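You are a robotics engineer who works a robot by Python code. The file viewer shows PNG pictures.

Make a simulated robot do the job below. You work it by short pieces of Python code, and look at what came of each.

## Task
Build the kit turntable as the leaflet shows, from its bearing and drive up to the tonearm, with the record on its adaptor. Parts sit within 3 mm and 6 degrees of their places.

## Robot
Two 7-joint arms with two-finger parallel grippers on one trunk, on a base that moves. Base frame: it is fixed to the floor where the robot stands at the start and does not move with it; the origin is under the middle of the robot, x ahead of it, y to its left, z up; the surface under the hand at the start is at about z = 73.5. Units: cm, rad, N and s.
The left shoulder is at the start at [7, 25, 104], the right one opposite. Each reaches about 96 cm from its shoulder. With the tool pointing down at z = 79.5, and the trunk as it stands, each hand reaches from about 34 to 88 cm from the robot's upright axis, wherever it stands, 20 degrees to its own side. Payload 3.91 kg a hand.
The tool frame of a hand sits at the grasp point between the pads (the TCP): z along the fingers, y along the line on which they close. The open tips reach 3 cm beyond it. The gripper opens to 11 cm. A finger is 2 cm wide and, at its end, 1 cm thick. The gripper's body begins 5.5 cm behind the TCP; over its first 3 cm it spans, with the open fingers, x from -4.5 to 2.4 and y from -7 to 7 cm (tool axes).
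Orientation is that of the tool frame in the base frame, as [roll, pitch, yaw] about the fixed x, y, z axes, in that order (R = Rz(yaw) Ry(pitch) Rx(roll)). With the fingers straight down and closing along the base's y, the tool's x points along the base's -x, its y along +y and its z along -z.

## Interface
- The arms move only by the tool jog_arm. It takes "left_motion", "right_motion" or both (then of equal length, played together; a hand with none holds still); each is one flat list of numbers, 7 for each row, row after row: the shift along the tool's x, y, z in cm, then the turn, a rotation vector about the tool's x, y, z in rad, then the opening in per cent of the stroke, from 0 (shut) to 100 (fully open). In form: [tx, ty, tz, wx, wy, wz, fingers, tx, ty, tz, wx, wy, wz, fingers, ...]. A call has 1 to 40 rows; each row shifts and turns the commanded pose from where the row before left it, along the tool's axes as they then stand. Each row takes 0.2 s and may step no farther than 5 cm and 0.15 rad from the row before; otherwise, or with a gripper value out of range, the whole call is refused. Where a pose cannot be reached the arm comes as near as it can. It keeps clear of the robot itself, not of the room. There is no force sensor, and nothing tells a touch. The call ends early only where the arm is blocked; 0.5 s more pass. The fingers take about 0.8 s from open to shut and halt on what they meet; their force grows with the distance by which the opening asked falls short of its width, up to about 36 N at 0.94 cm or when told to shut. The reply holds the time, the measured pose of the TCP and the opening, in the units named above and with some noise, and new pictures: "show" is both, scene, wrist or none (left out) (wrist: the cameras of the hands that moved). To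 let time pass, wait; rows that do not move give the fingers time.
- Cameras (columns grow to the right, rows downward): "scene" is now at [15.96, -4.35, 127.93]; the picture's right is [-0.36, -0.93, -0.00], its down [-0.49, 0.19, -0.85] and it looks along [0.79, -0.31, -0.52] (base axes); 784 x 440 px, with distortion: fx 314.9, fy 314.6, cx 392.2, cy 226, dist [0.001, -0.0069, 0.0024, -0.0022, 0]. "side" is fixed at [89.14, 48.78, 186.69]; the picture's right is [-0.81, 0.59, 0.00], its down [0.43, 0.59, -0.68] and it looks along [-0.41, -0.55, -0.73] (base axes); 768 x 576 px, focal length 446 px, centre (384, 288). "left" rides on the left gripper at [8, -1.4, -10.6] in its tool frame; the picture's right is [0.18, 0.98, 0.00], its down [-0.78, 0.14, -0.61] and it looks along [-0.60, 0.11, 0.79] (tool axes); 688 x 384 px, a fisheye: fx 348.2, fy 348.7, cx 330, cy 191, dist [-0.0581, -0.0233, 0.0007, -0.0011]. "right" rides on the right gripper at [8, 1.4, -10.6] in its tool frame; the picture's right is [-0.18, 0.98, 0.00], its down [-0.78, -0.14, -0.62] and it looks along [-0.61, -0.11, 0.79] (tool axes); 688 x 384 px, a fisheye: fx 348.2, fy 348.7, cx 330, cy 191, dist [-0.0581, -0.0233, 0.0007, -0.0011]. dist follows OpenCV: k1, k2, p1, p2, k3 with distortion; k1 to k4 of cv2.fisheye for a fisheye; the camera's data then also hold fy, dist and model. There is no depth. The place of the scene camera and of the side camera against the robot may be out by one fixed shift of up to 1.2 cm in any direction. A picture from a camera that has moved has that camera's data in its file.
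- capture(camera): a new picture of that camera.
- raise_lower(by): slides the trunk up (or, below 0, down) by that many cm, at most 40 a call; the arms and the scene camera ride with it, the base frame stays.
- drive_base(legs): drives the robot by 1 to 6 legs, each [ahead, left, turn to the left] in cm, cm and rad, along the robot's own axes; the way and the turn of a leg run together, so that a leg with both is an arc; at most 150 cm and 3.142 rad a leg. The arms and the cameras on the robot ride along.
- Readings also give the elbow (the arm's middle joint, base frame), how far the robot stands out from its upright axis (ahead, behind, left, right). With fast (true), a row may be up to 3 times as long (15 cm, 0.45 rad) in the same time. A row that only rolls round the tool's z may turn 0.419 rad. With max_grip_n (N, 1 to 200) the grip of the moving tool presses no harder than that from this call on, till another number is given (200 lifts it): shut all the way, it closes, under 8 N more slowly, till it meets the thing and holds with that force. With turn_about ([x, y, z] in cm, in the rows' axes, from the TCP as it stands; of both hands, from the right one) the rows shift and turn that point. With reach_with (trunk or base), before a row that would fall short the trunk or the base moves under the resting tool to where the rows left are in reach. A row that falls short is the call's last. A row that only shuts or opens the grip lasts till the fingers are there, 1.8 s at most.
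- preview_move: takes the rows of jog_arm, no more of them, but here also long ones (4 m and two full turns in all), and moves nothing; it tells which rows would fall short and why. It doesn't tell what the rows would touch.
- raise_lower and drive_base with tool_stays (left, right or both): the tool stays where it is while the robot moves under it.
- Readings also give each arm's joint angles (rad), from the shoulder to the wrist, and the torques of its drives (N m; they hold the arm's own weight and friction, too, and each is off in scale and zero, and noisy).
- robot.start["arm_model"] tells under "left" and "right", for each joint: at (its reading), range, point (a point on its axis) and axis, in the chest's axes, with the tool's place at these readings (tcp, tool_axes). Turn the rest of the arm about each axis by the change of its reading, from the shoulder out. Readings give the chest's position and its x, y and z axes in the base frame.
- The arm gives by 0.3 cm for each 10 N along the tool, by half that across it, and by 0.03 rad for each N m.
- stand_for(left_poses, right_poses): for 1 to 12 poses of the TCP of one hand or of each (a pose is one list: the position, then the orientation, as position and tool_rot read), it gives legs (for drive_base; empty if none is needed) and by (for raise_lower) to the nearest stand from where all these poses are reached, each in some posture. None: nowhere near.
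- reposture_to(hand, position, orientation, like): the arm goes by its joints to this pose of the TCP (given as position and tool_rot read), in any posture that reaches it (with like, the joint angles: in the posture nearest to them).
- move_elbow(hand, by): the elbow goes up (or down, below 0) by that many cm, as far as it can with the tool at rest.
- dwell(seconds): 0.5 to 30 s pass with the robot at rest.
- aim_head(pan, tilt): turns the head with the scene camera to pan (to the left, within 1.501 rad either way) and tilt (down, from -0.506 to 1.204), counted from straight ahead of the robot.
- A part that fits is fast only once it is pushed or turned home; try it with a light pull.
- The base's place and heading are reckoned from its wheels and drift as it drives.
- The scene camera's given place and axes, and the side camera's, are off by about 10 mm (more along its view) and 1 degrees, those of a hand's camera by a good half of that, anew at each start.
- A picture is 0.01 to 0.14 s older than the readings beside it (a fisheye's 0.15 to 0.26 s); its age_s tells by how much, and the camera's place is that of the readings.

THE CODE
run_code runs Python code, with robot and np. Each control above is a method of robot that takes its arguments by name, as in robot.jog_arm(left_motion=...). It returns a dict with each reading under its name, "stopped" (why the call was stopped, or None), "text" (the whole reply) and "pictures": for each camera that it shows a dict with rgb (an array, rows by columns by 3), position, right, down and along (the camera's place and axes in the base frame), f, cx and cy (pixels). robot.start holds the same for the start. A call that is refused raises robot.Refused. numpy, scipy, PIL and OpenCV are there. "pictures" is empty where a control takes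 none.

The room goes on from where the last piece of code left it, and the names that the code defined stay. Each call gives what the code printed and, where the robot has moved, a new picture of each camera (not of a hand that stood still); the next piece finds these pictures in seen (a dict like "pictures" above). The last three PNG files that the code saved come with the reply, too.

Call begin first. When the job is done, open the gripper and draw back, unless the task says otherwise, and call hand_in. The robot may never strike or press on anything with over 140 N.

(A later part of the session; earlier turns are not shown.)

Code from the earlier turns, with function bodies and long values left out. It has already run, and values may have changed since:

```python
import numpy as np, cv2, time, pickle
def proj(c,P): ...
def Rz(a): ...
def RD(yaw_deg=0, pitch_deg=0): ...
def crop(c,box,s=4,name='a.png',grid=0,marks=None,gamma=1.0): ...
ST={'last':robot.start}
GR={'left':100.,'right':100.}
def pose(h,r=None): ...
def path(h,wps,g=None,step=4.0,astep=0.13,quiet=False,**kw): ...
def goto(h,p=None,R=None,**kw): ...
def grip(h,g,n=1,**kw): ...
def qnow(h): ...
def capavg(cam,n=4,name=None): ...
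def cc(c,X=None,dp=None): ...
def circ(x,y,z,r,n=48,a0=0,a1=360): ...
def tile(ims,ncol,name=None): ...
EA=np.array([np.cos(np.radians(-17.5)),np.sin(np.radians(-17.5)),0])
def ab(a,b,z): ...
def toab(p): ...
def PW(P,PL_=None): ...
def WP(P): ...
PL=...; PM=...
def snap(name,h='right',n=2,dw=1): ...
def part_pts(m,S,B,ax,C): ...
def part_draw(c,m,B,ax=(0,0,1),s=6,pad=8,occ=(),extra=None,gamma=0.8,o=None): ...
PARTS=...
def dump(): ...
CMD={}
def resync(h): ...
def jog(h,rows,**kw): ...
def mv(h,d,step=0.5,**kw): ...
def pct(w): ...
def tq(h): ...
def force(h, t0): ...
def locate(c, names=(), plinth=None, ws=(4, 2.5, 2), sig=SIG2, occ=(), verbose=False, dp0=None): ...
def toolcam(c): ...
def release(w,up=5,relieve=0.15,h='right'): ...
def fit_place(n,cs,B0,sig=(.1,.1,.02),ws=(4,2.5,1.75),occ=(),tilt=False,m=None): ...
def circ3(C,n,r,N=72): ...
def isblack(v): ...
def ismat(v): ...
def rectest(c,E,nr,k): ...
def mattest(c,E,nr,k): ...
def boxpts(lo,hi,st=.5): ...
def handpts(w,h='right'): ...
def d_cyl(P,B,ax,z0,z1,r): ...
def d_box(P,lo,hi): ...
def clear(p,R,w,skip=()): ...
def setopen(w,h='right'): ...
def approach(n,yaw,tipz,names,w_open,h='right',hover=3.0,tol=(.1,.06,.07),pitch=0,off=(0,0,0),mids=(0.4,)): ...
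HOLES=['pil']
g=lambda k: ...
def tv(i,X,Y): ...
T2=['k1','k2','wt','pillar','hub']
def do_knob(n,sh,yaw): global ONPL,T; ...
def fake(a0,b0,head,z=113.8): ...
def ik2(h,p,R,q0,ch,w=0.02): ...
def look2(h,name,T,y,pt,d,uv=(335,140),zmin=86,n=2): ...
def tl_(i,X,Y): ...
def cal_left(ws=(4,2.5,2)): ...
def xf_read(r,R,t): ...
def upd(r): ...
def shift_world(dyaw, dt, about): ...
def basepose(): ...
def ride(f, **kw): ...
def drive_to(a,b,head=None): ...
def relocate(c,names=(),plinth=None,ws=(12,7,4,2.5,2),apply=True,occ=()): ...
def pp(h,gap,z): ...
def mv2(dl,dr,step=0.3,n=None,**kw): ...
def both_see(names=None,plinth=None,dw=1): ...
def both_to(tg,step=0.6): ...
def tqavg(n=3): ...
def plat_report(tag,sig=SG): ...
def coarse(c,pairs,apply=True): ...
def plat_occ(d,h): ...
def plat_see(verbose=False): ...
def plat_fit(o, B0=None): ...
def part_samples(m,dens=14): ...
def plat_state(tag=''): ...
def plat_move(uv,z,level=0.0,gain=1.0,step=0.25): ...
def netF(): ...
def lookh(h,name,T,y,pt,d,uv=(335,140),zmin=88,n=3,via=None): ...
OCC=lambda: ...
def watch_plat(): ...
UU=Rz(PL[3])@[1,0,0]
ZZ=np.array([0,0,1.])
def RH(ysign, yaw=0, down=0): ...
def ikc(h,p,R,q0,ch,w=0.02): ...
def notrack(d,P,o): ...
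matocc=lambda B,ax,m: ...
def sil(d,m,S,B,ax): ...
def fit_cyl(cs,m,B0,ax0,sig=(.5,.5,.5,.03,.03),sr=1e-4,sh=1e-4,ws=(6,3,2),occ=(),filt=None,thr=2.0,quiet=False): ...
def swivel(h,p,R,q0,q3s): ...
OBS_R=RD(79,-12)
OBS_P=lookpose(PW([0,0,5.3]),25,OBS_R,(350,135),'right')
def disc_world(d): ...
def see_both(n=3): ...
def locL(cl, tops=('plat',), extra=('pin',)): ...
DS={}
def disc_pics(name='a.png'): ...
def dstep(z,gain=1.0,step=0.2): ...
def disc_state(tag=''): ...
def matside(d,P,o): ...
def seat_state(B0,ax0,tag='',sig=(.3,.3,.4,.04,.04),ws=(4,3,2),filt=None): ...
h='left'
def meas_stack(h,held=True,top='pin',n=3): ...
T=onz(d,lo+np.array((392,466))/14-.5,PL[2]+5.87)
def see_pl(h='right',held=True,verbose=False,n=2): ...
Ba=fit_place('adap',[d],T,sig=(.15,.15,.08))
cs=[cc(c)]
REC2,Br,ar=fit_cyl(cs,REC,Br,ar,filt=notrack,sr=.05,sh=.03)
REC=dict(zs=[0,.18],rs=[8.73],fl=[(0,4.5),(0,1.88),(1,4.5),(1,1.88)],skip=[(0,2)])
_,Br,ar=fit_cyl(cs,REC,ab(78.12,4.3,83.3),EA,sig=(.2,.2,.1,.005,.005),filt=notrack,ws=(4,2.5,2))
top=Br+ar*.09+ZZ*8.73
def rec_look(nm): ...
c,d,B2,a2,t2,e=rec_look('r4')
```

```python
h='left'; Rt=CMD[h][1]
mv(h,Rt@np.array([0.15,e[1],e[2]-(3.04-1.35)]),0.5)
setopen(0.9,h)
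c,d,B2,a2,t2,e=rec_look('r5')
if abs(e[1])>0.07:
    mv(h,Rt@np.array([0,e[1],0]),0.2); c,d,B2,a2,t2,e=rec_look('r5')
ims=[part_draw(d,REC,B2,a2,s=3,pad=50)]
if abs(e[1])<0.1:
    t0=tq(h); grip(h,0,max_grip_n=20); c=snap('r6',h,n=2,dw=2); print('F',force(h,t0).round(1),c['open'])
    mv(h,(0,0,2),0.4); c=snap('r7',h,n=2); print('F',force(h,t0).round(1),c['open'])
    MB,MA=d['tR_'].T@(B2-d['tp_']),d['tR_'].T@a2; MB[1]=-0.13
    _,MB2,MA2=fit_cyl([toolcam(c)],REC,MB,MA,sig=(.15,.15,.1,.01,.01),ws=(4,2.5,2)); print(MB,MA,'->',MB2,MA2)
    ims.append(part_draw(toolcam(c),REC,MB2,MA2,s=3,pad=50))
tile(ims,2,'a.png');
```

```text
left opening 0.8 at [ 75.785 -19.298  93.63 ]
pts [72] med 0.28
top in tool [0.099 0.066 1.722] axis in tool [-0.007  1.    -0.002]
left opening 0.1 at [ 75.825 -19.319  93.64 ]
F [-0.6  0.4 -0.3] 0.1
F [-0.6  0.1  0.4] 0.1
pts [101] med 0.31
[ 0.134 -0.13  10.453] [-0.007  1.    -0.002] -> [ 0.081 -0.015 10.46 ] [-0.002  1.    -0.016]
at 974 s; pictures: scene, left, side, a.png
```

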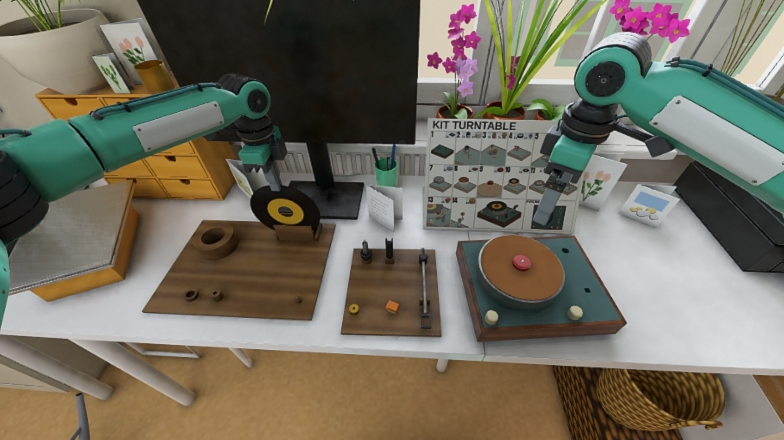

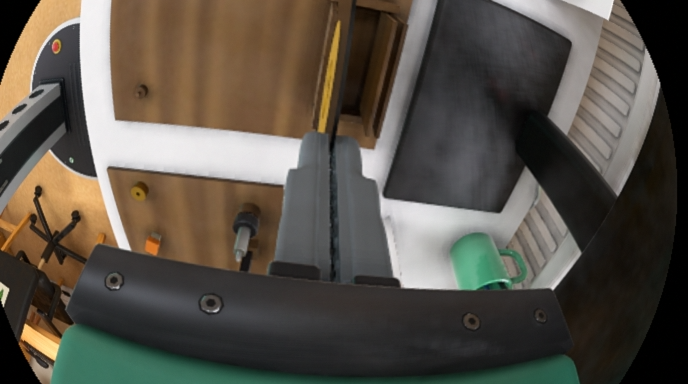

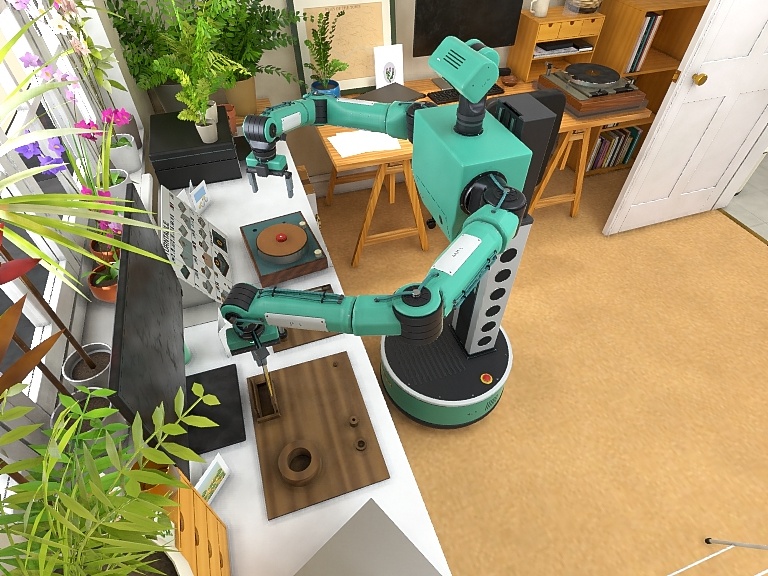

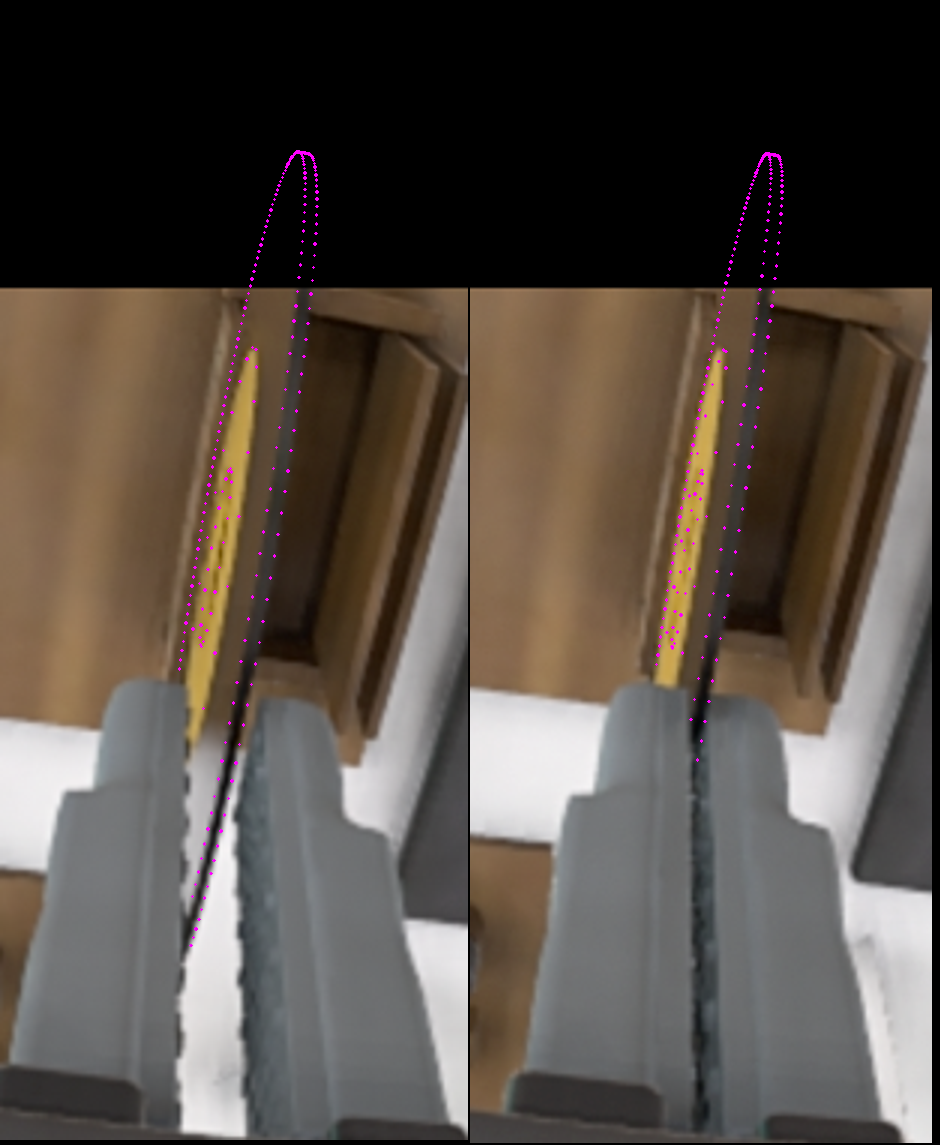

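```python
MB=np.array([0.08,-0.13,10.46]); MA=np.array([0,1.,0]); DISC=REC
A=toab(CMD[h][0])
mv(h,(0,0,5),0.7)
path(h,[(ab(A[0],A[1],107),None),(ab(A[0]-8,-8,107),None),(ab(58,-14,109.5),None)],step=2)
cs_=capavg('scene',4,'recfront')
r=drive_to(-1,-57)
goto('right',ab(58,-66,101),RD(30,5))
c=snap('r9','right',n=3); d=cc(c)
P=np.array([PARTS[n]['B']+[0,0,PARTS[n]['zs'][-1]] for n in ['k1','k2','adap']]+[PW([*PM['pil'][:2],0]),PW([*PM['sq'][:2],0])])
crop(c,(0,0,688,384),2,'a.png',grid=50,marks=proj(d,P)); crop(cs_,(260,190,420,300),6,'b.png',gamma=.7);
```

```text
left at [ 50.936 -30.907 109.59 ] err [-0.17  -0.114  0.09 ] deg [-0.15  0.12  0.25] open 0.1
base ab [ -0.43 -56.24] heading -17.2 chest z 118.78 [('right', array([ 0.18,  0.56, -0.18])), ('left', array([-0.44,  0.43, -0.12]))]
right at [ 35.651 -79.849 100.99 ] err [ 0.182  0.537 -0.01 ] deg [0.11 0.22 0.35] open 10.99
at 986 s; pictures: scene, right, left, side, a.png, b.png
```

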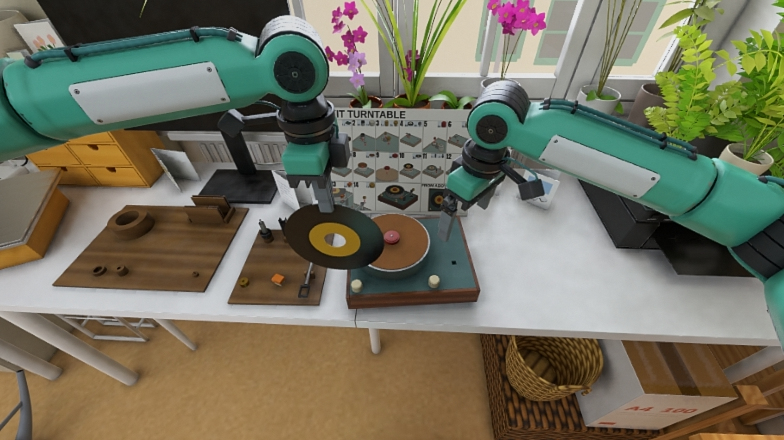

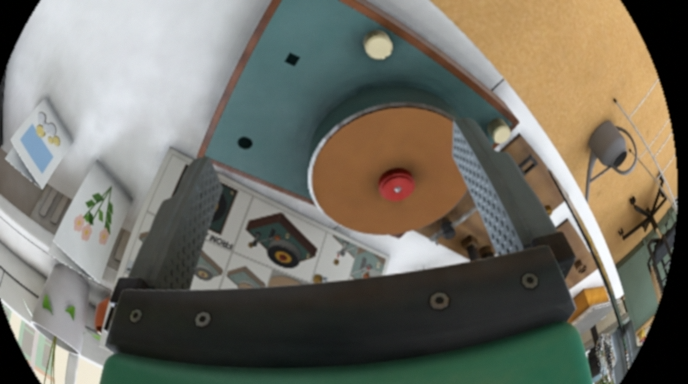

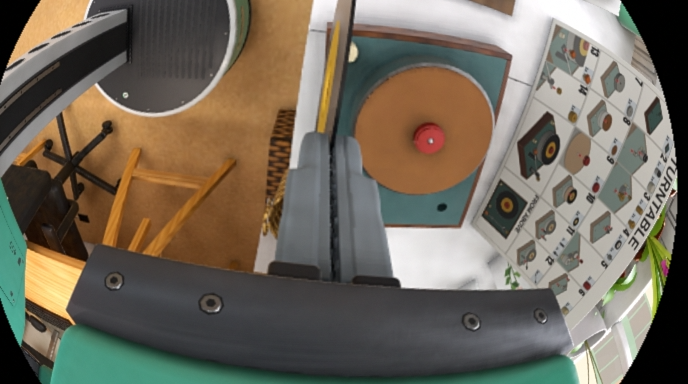

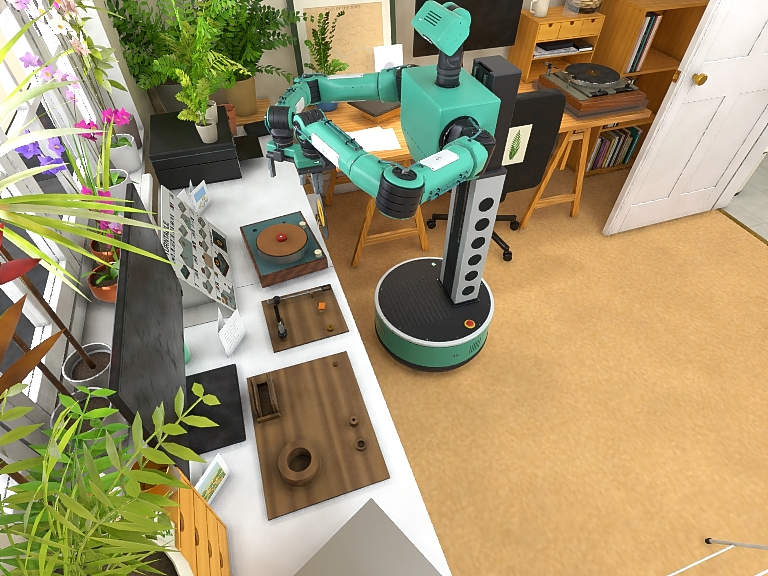

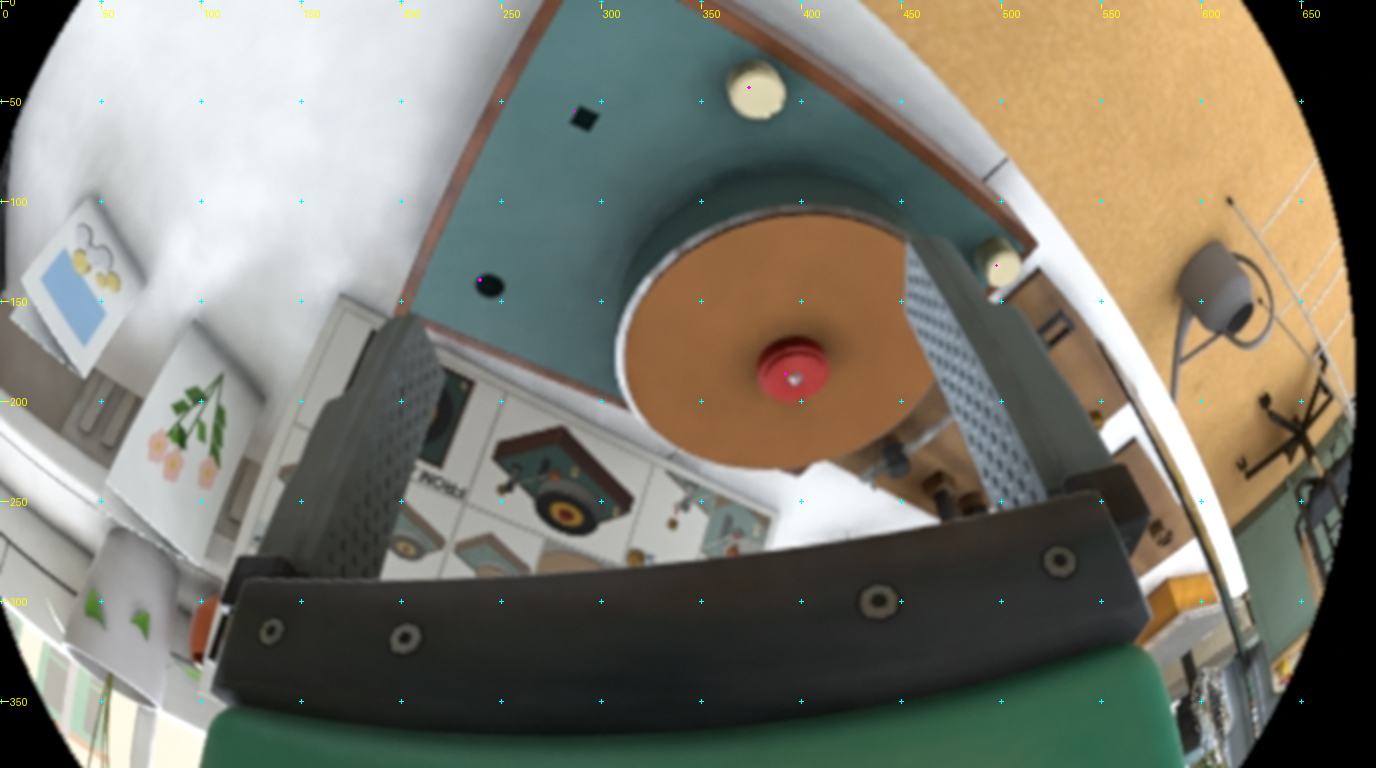

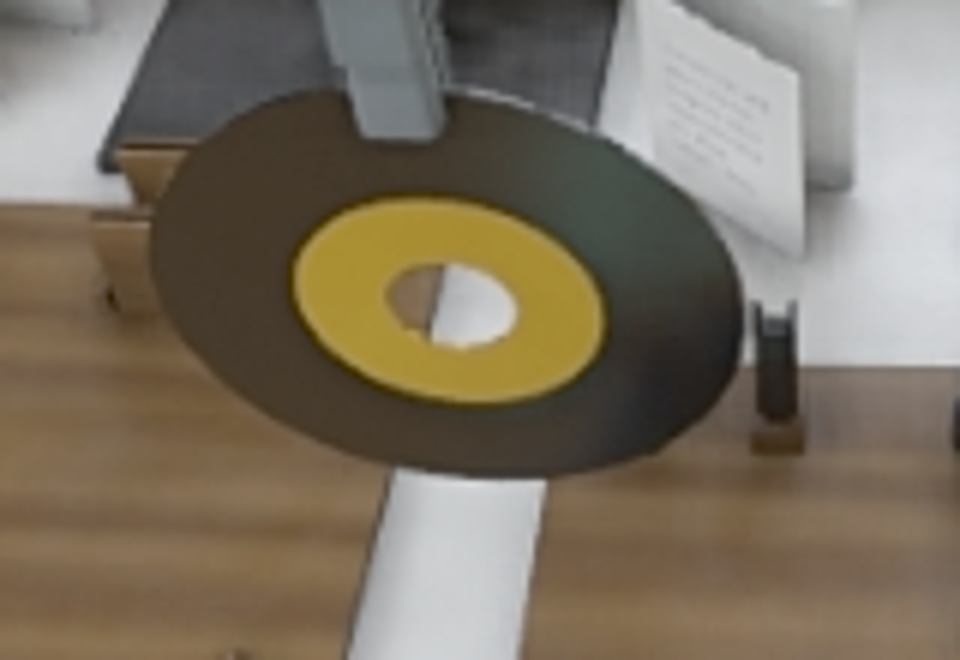

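```python
d=relocate(c,['k1','k2'],HOLES,occ=OCC(),ws=(9,6,4,2.5,2))
goto('right',ab(58,-79,106),RD(30,5))
path('left',[(PW([-6,3,25]),RH(1,0,3))],step=2,astep=0.07); print(qnow('left'))
r=upd(robot.move_elbow(hand='left',by=float(98-ST['last']['left_elbow'][2]))); upd(robot.dwell(seconds=.5)); print(qnow('left'),pose('left')[0]-CMD['left'][0]); resync('left')
path('left',[(PW([-24,4,20]),RH(1,0,3)),(PW([-24,0,10.5]),RH(1,0,3))],step=2,astep=0.07); print(qnow('left'),toab(np.array(ST['last']['left_elbow'])))
path('right',[(PW([0,-14,22]),RD(79,-5)),(OBS_P,OBS_R)],step=3)
c=snap('r10','right',n=4); cl=snap('r10L','left'); Bw,aw=disc_world(cc(cl)); rocc=matocc(Bw,aw,dict(REC,rs=[9.1]))
d=locate(c,['k1','k2'],HOLES,occ=OCC()+rocc,ws=(5,3,2),verbose=True)
m2,B2,a2=fit_cyl([d],PARTS['mat'],PARTS['mat']['B'],ZZ,sig=(.2,.2,.1,.005,.005),ws=(4,3,2),occ=rocc,filt=matside); print('mat',WP(B2),np.degrees(a2@Rz(PL[3]))[:2])
Ba=fit_place('adap',[d],np.r_[B2[:2],B2[2]+.3],sig=(.2,.2,.01),ws=(4,3,2)); print('adap',WP(Ba))
part_draw(d,PARTS['adap'],Ba,s=10,pad=14).save('b.png')
```

```text
locate dp [-0.206 -0.502 -0.05 ] [-0.06 -0.04 -0.43] med 0.33 [59, 92] [('pil', 32), ('f', 31), ('r', 35)]
right at [ 31.511 -92.649 106.02 ] err [-0.049  0.136  0.02 ] deg [ 0.27  0.17 -0.07] open 10.99
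left at [ 40.624 -64.582 104.63 ] err [-0.551  0.283 -0.017] deg [ 0.16 -0.1   0.43] open 0.1
[ 1.719  0.354 -2.082  2.154  0.063 -1.857  0.497]
[ 1.014  0.457 -1.365  2.152 -0.433 -1.719 -0.211] [-0.28   0.125 -0.207]
left at [ 22.932 -64.663  90.29 ] err [-0.002 -0.288  0.143] deg [ 0.13  0.08 -0.14] open 0.1
[ 0.344  0.307 -1.405  2.145 -1.134 -1.655 -0.3  ] [ 20.048 -20.912  82.11 ]
right at [ 46.886 -70.73   96.82 ] err [ 0.022 -0.049 -0.013] deg [ 0.22 -0.19  0.15] open 10.99
  locate dp [ 0.021  0.093 -0.057] [-0.06  0.02  0.1 ] med 0.37 [50] [('l', 7), ('b', 24)]
pts [144] med 0.1
mat [-0.103  0.103  4.451] [ 0.123 -0.281]
adap [-0.027  0.108  4.75 ]
at 1002 s; pictures: scene, right, left, side, b.png
```

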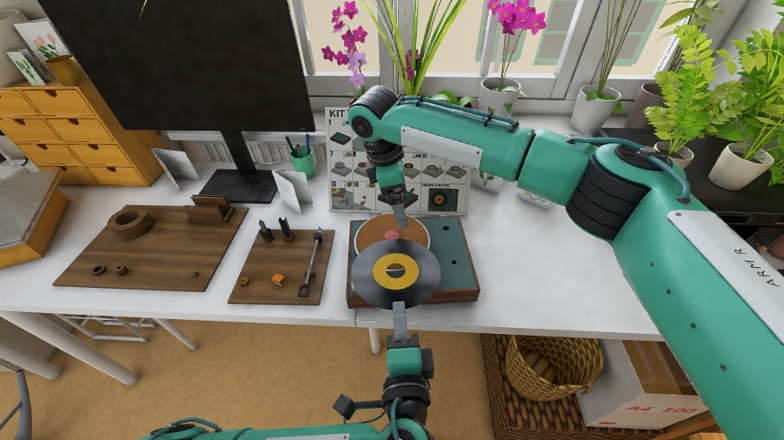

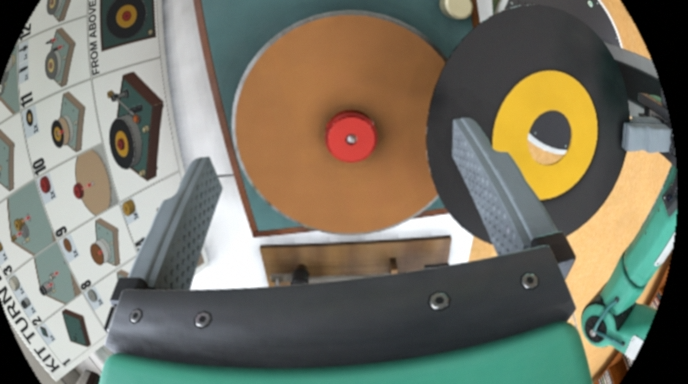

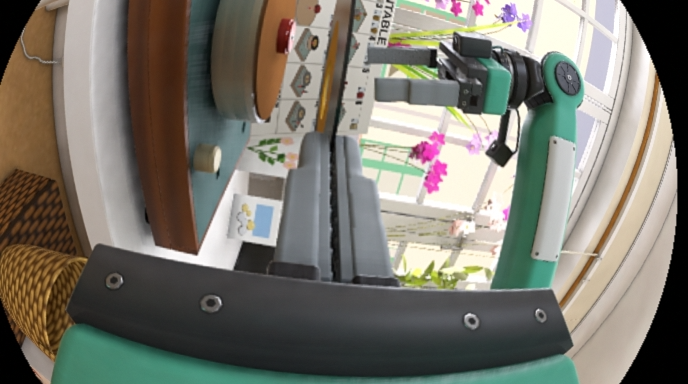

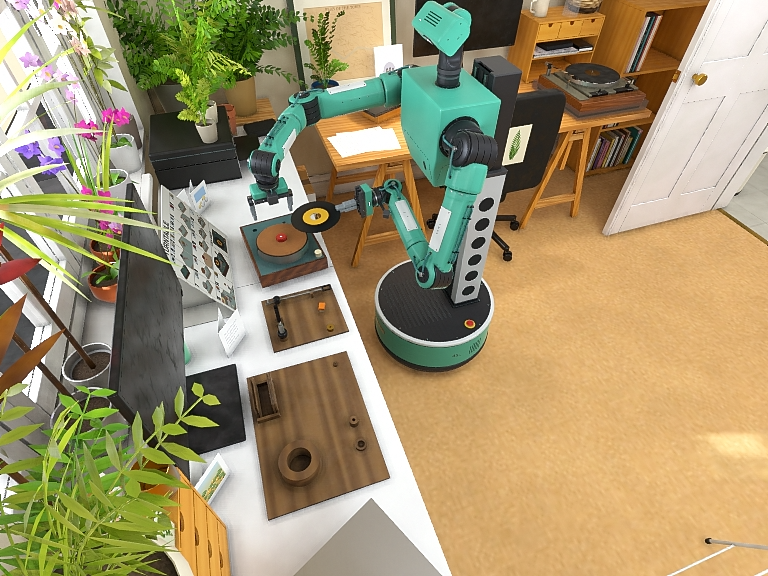

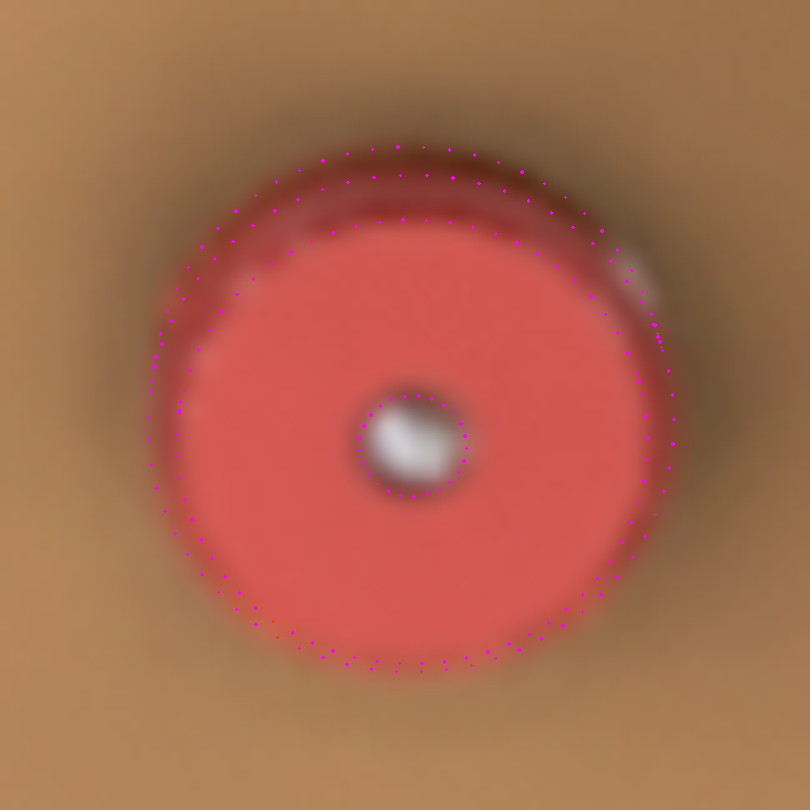

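```python
dz=B2[2]-(PL[2]+4.335); c['dp'][2]-=dz; dR=cc(c); CR0=c
PARTS['mat']['B']=B2-[0,0,dz]; PARTS['adap']['B']=Ba-[0,0,dz]; DS.clear(); DS['tgt']='adap'; DS['off']=np.array([.1,-.1,0])
RL=RH(1,0,3); G=np.r_[PARTS['adap']['B'][:2],PL[2]+7.3]-RL@MB
path('left',[(G+UU*-9+[0,0,0.8],RL),(G,RL)],step=1.0)
cl,dr=see_both(); dl=cc(cl); Bw,aw=disc_world(dl)
m2,B2,a2=fit_cyl([dr],REC,Bw,aw,sig=(.4,.4,.02,.01,.01),sr=.1,ws=(7,4,2)); print('fk',WP(Bw),'seen',WP(B2),np.degrees(a2@Rz(PL[3])),m2)
part_draw(dr,m2,B2,a2,s=3,pad=20).save('a.png')
d2=locate(cl,['adap'],None,occ=[(Bw,aw,-.05,.25,8.9)],ws=(6,4,2.5),sig=np.array([.2,.2,.2,1e-4,1e-4,1e-4]),verbose=True); print('left-located',WP(disc_world(d2)[0]))
m=PARTS['adap']; mk_=np.vstack([proj(d2,part_pts(m,part_samples(m,22),m['B'],(0,0,1),d2['position'])[0]),proj(d2,circ3(*disc_world(d2),1.9,30)[0])])
crop(cl,(250,20,370,170),6,'b.png',marks=mk_,gamma=.8);
```

```text
left at [ 36.346 -66.603  87.89 ] err [0.121 0.328 0.266] deg [ 0.09  0.15 -0.14] open 0.1
pts [224] med 0.12
fk [0.031 0.427 7.557] seen [0.223 0.161 7.554] [ 3.364 -0.039 57.197] {'zs': [0, np.float64(0.1799999299334539)], 'rs': [np.float64(8.598271387429834)], 'fl': [(0, np.float64(4.5)), (0, np.float64(1.88)), (1, np.float64(4.465597029310965)), (1, np.float64(1.847015362629081))], 'skip': [(0, 2)]}
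  locate dp [-0.305  0.029 -0.097] [ 0.  0. -0.] med 1.34 [159] []
left-located [-0.274  0.397  7.46 ]
at 1006 s; pictures: scene, left, side, a.png, b.png
```

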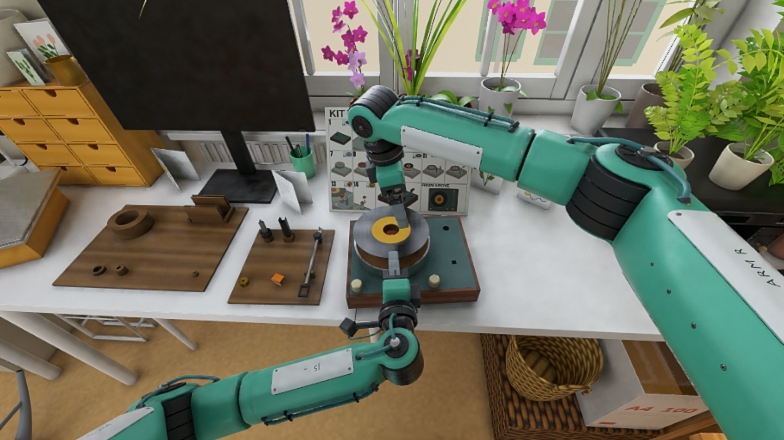

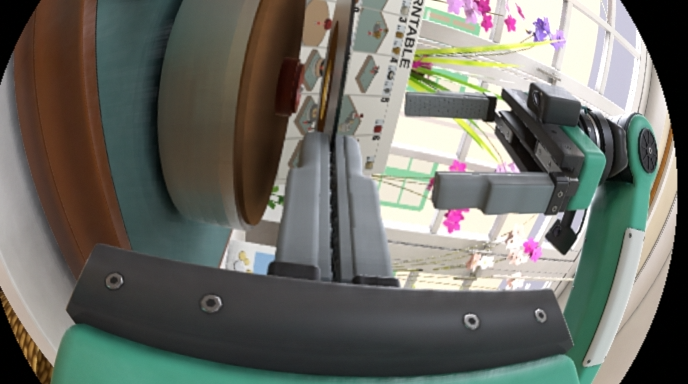

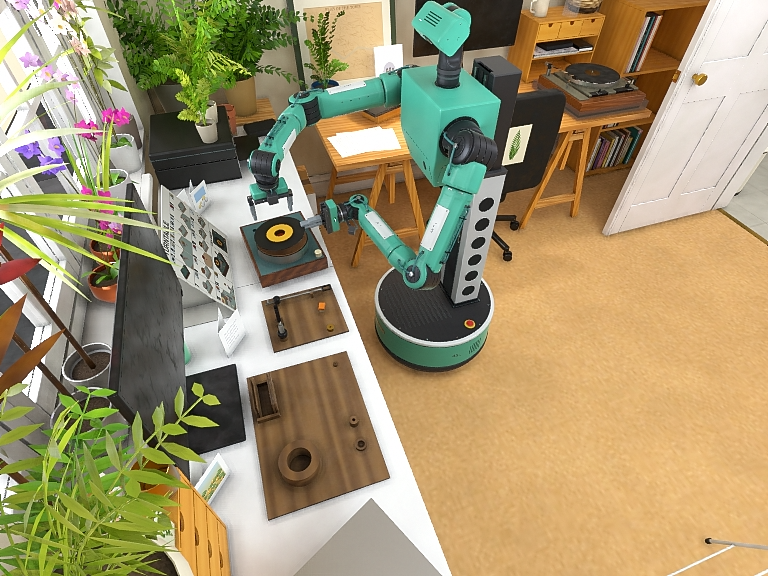

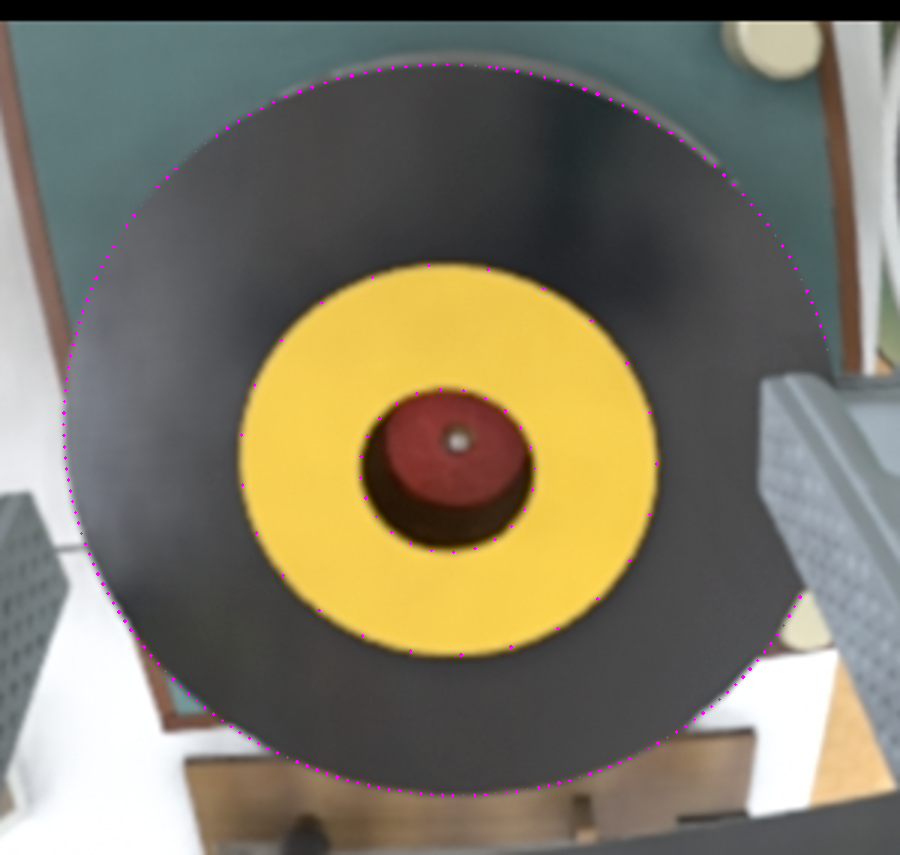

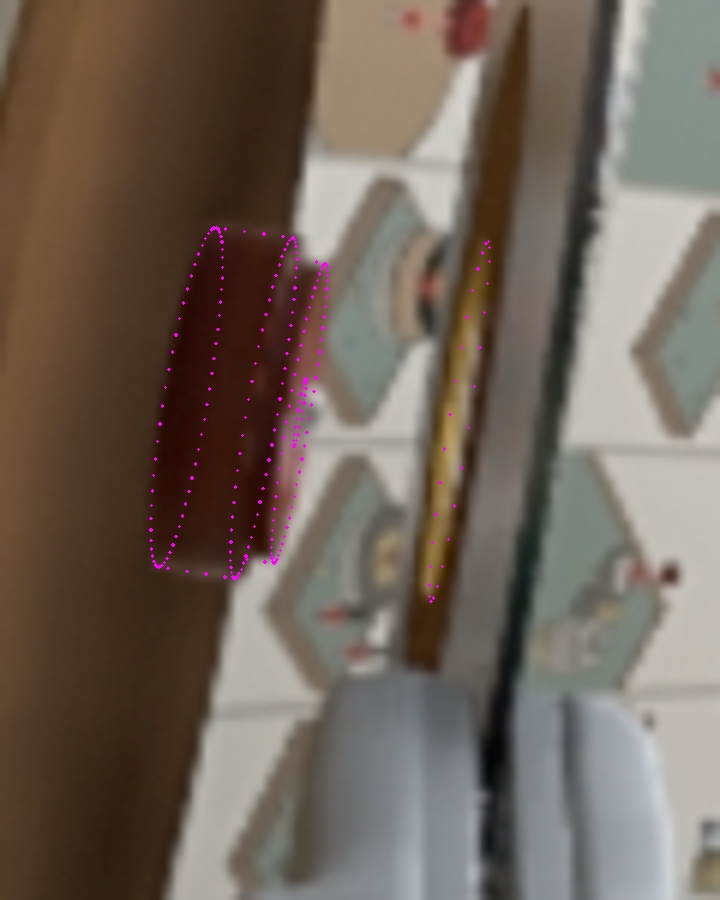

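```python
REC=dict(zs=[0,.18],rs=[8.638],fl=[(1,4.486),(1,1.856)],skip=[(0,2)]); DISC=REC
def disc_pics(name='a.png'):
    dl,dr=DS['dl'],DS['dr']; T=PARTS[DS['tgt']]
    mk_=proj(dl,part_pts(T,part_samples(T,22),T['B'],(0,0,1),dl['position'])[0]); u=proj(dr,DS['B'])[0]
    tile([crop(dl,(260,30,360,180),6,None,marks=mk_,gamma=.7),crop(dr,(u[0]-45,u[1]-45,u[0]+45,u[1]+45),10,None,marks=proj(dr,circ(*T['B'][:2],T['B'][2]+T['zs'][-1],T['rs'][-1],40)),gamma=.8)],2,name)
DS['off']=B2-Bw-[0,0,.1]; P=disc_state(); DS['t0']=tq('left')
P=dstep(6.5,step=0.3); P=dstep(6.1); 
if np.hypot(*DS['e'][:2])>0.12: P=dstep(6.0)
disc_pics()
```

```text
off u,v [0.254 0.091] z right 7.45 fk 7.56 tilt [ 3.3 -0.1]
aim 6.50 off u,v [-0.071 -0.045] z right 6.48 fk 6.48 tilt [ 3.3 -0. ]
    F [-0.1 -0.1  0. ]
aim 6.10 off u,v [0.031 0.013] z right 6.17 fk 6.17 tilt [ 3.3 -0. ]
    F [-0.8  0.2 -0. ]
at 1010 s; pictures: scene, left, side, a.png
```

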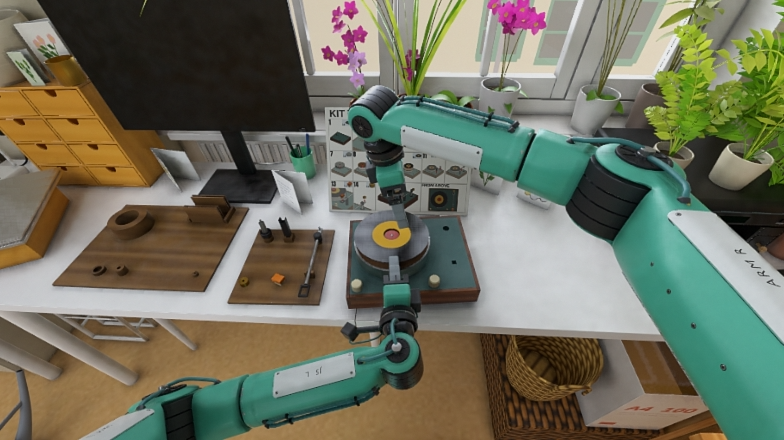

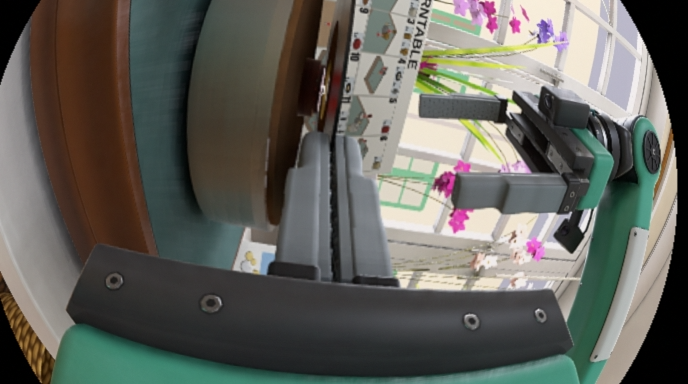

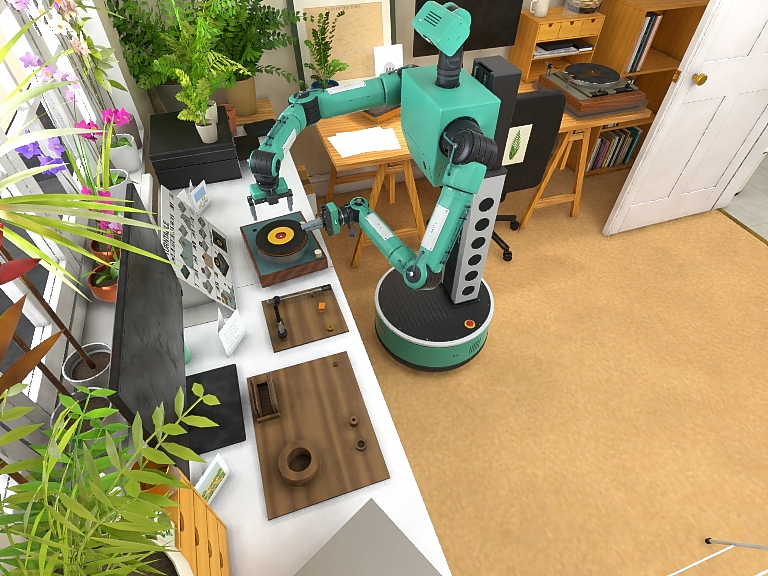

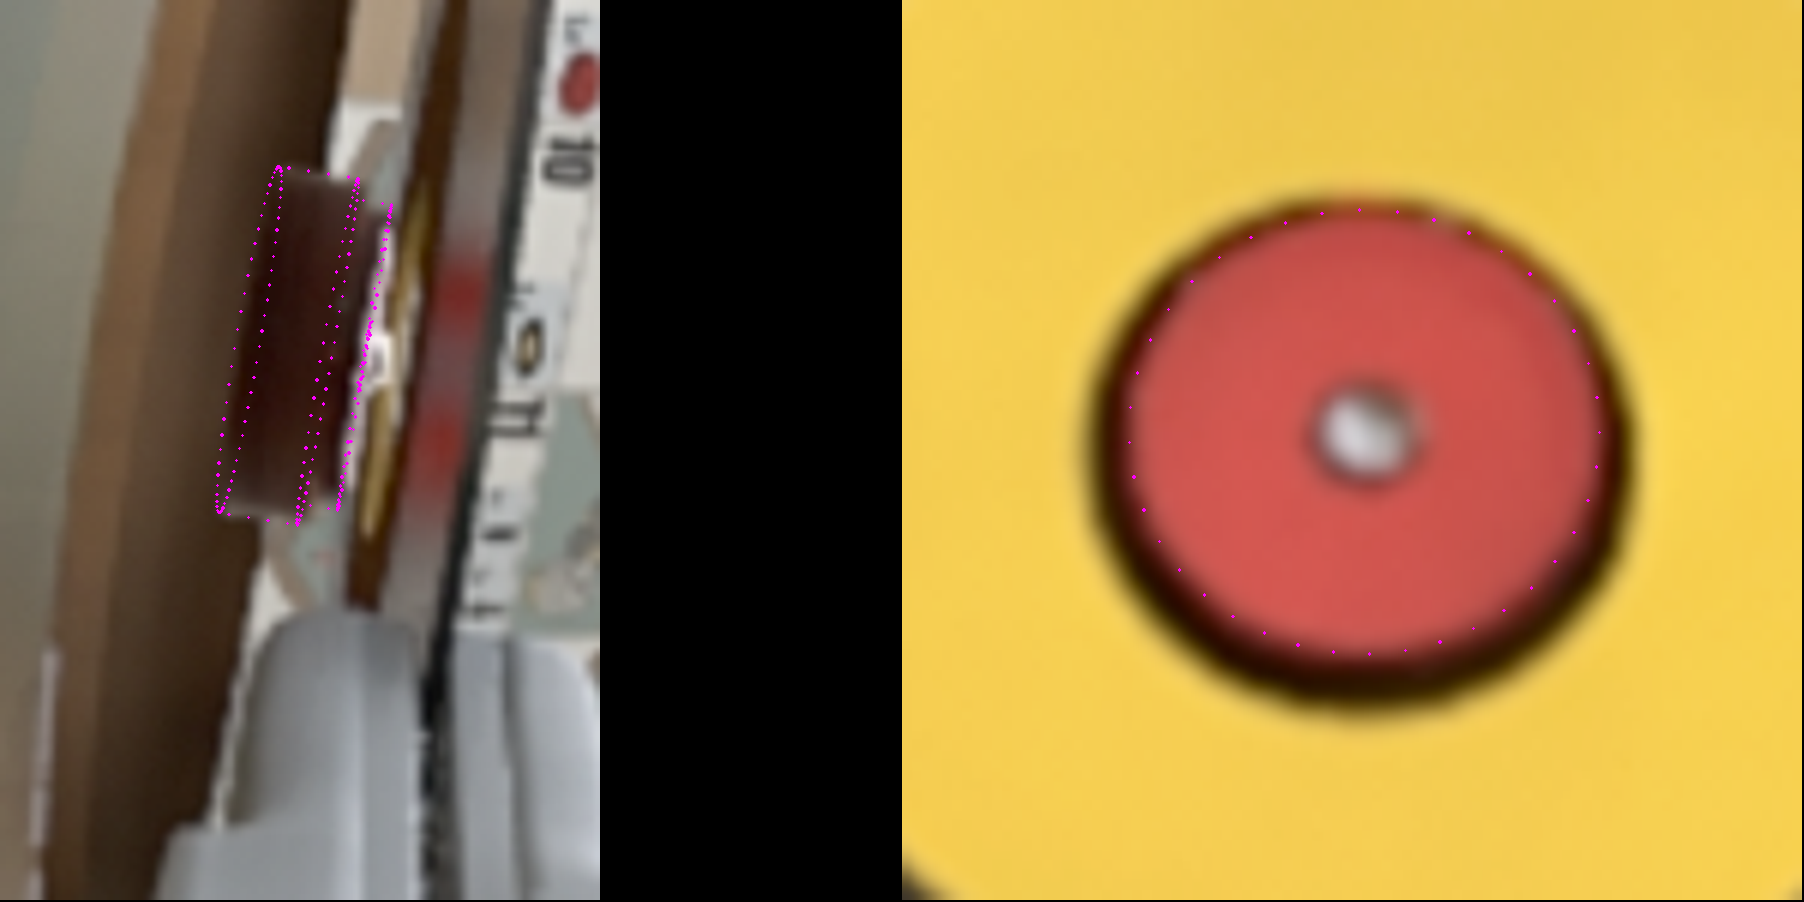

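```python
DS['t0']=tq('left'); P=dstep(5.72,0.6)
if np.hypot(*DS['e'][:2])>0.06: P=dstep(5.62,0.7)
if np.hypot(*DS['e'][:2])<0.07: P=dstep(5.35,0.6,step=0.15)
disc_pics()
```

```text
aim 5.72 off u,v [ 0.113 -0.022] z right 5.69 fk 5.60 tilt [3.3 0.1]
    F [ 0.5 -0.1  0.2]
aim 5.62 off u,v [-0.    -0.051] z right 5.67 fk 5.65 tilt [3.4 0.1]
    F [-0.3  0.   0.4]
aim 5.35 off u,v [-0.022  0.048] z right 5.29 fk 5.14 tilt [3.2 0.1]
    F [ 0.2 -0.1  0.2]
at 1013 s; pictures: scene, left, side, a.png
```

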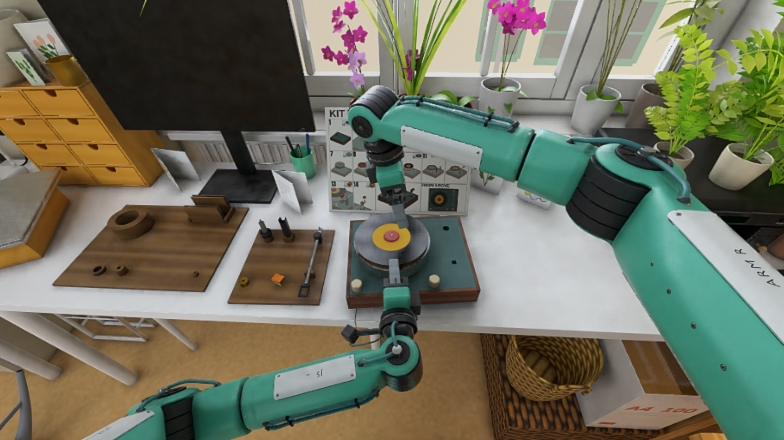

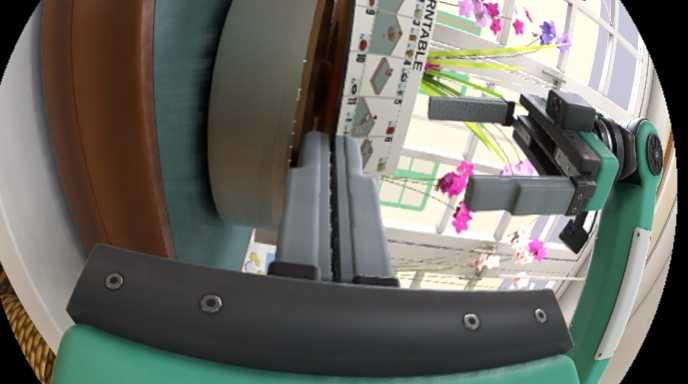

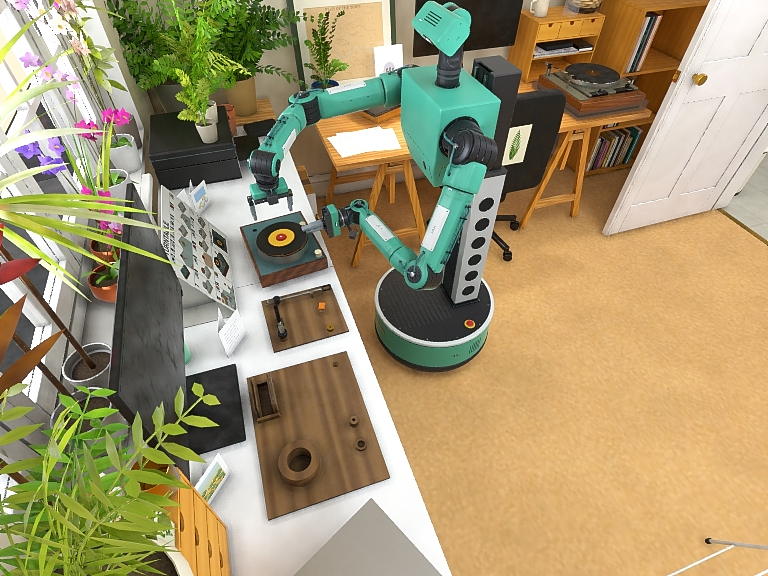

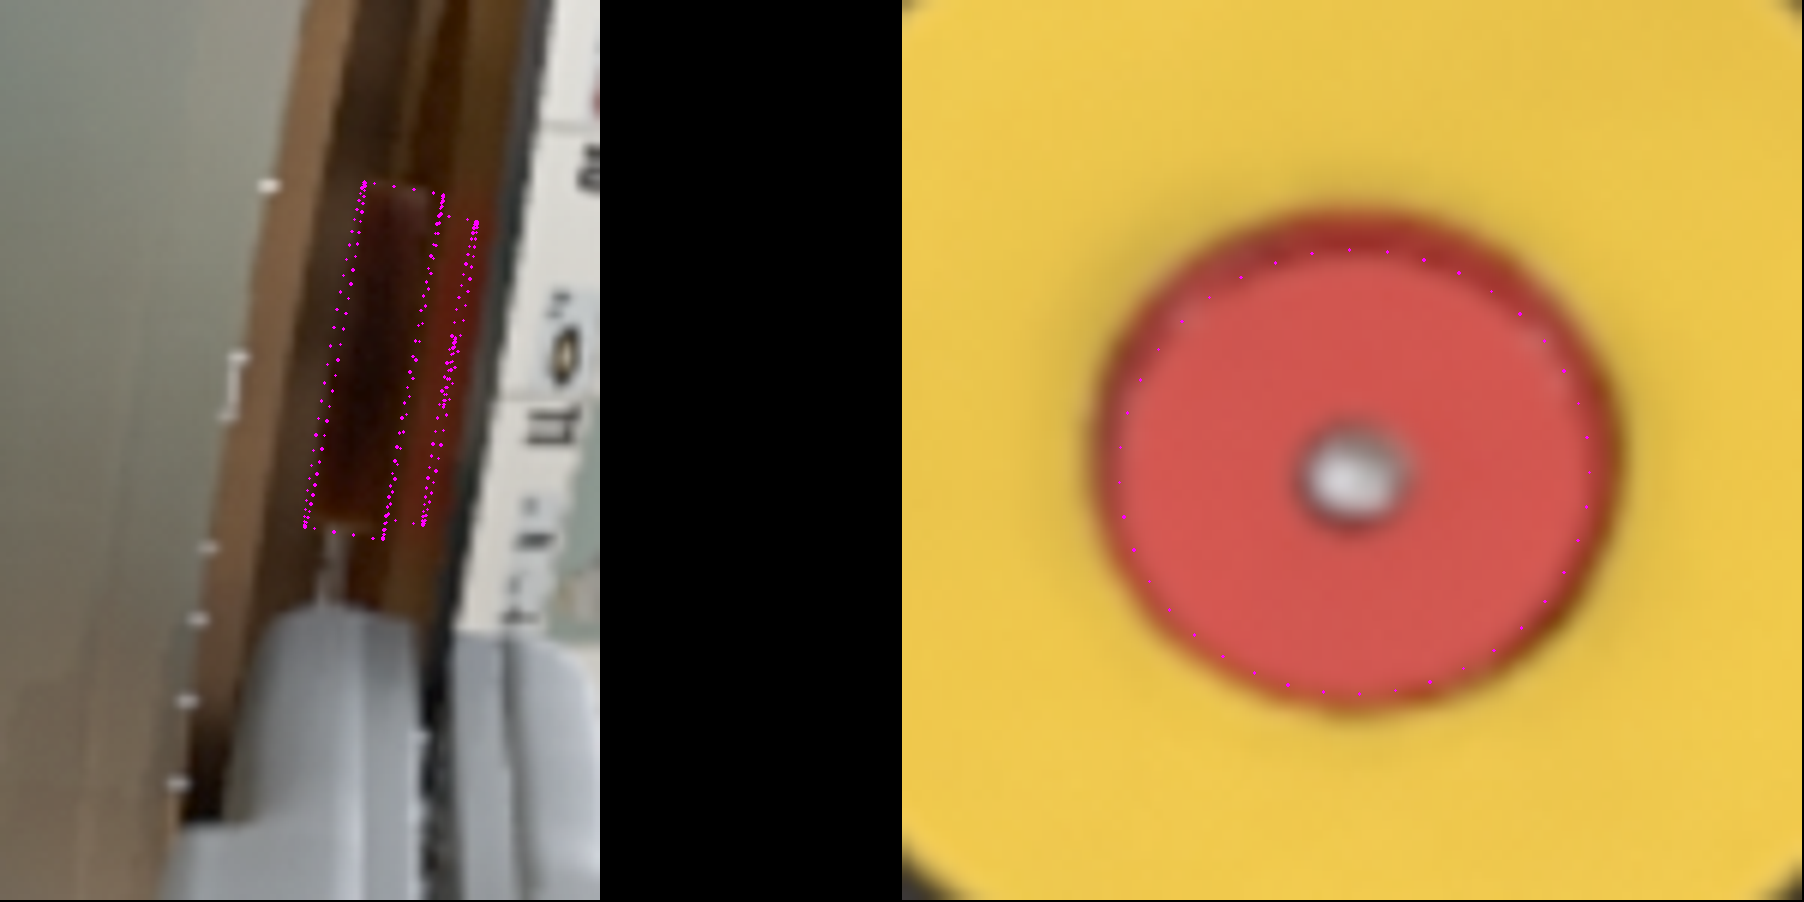

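```python
h='left'
up=list(CMD[h][1].T@np.array([0,0,0.2])); GR[h]=pct(0.55)
jog(h,[up+[0,0,0,0.0],[0,0,0,0,0,0,GR[h]],[0,0,0,0,0,0,GR[h]]]); upd(robot.dwell(seconds=1)); print('open',ST['last']['left_opening'])
allok=lambda d,P,o:np.ones(len(P),bool)
labonly=lambda d,P,o:o[0][:,0]==2
ims=[seat_state(DS['B'],DS['ax'],'opened',filt=labonly,ws=(7,4,2))]
tz=CMD[h][1][:,2]
mv(h,-tz*0.6,0.1); ims.append(seat_state(DS['B'],DS['ax'],'out 0.6',filt=labonly,ws=(7,4,2)))
mv(h,-tz*1.8,0.1); upd(robot.dwell(seconds=1.5)); ims.append(seat_state(np.r_[DS['B'][:2],PL[2]+4.635],ZZ,'out 2.4',ws=(7,4,3,2),filt=labonly))
tile(ims,3,'a.png'); part_draw(DS['dr'],REC,DS['B'],DS['ax'],s=3,pad=30).save('b.png')
```

```text
open 0.59
opened centre [-0.054  0.043  5.312] tilt [ 3.2 -0.3] F [ 0.  -0.1 -0.7]
out 0.6 centre [-0.138  0.066  5.298] tilt [ 2.9 -0.3] F [-0.5  0.  -0.5]
out 2.4 centre [-0.146  0.09   4.76 ] tilt [-0.9  0.2] F [-1.  -0.1 -0.7]
at 1024 s; pictures: scene, left, side, a.png, b.png
```

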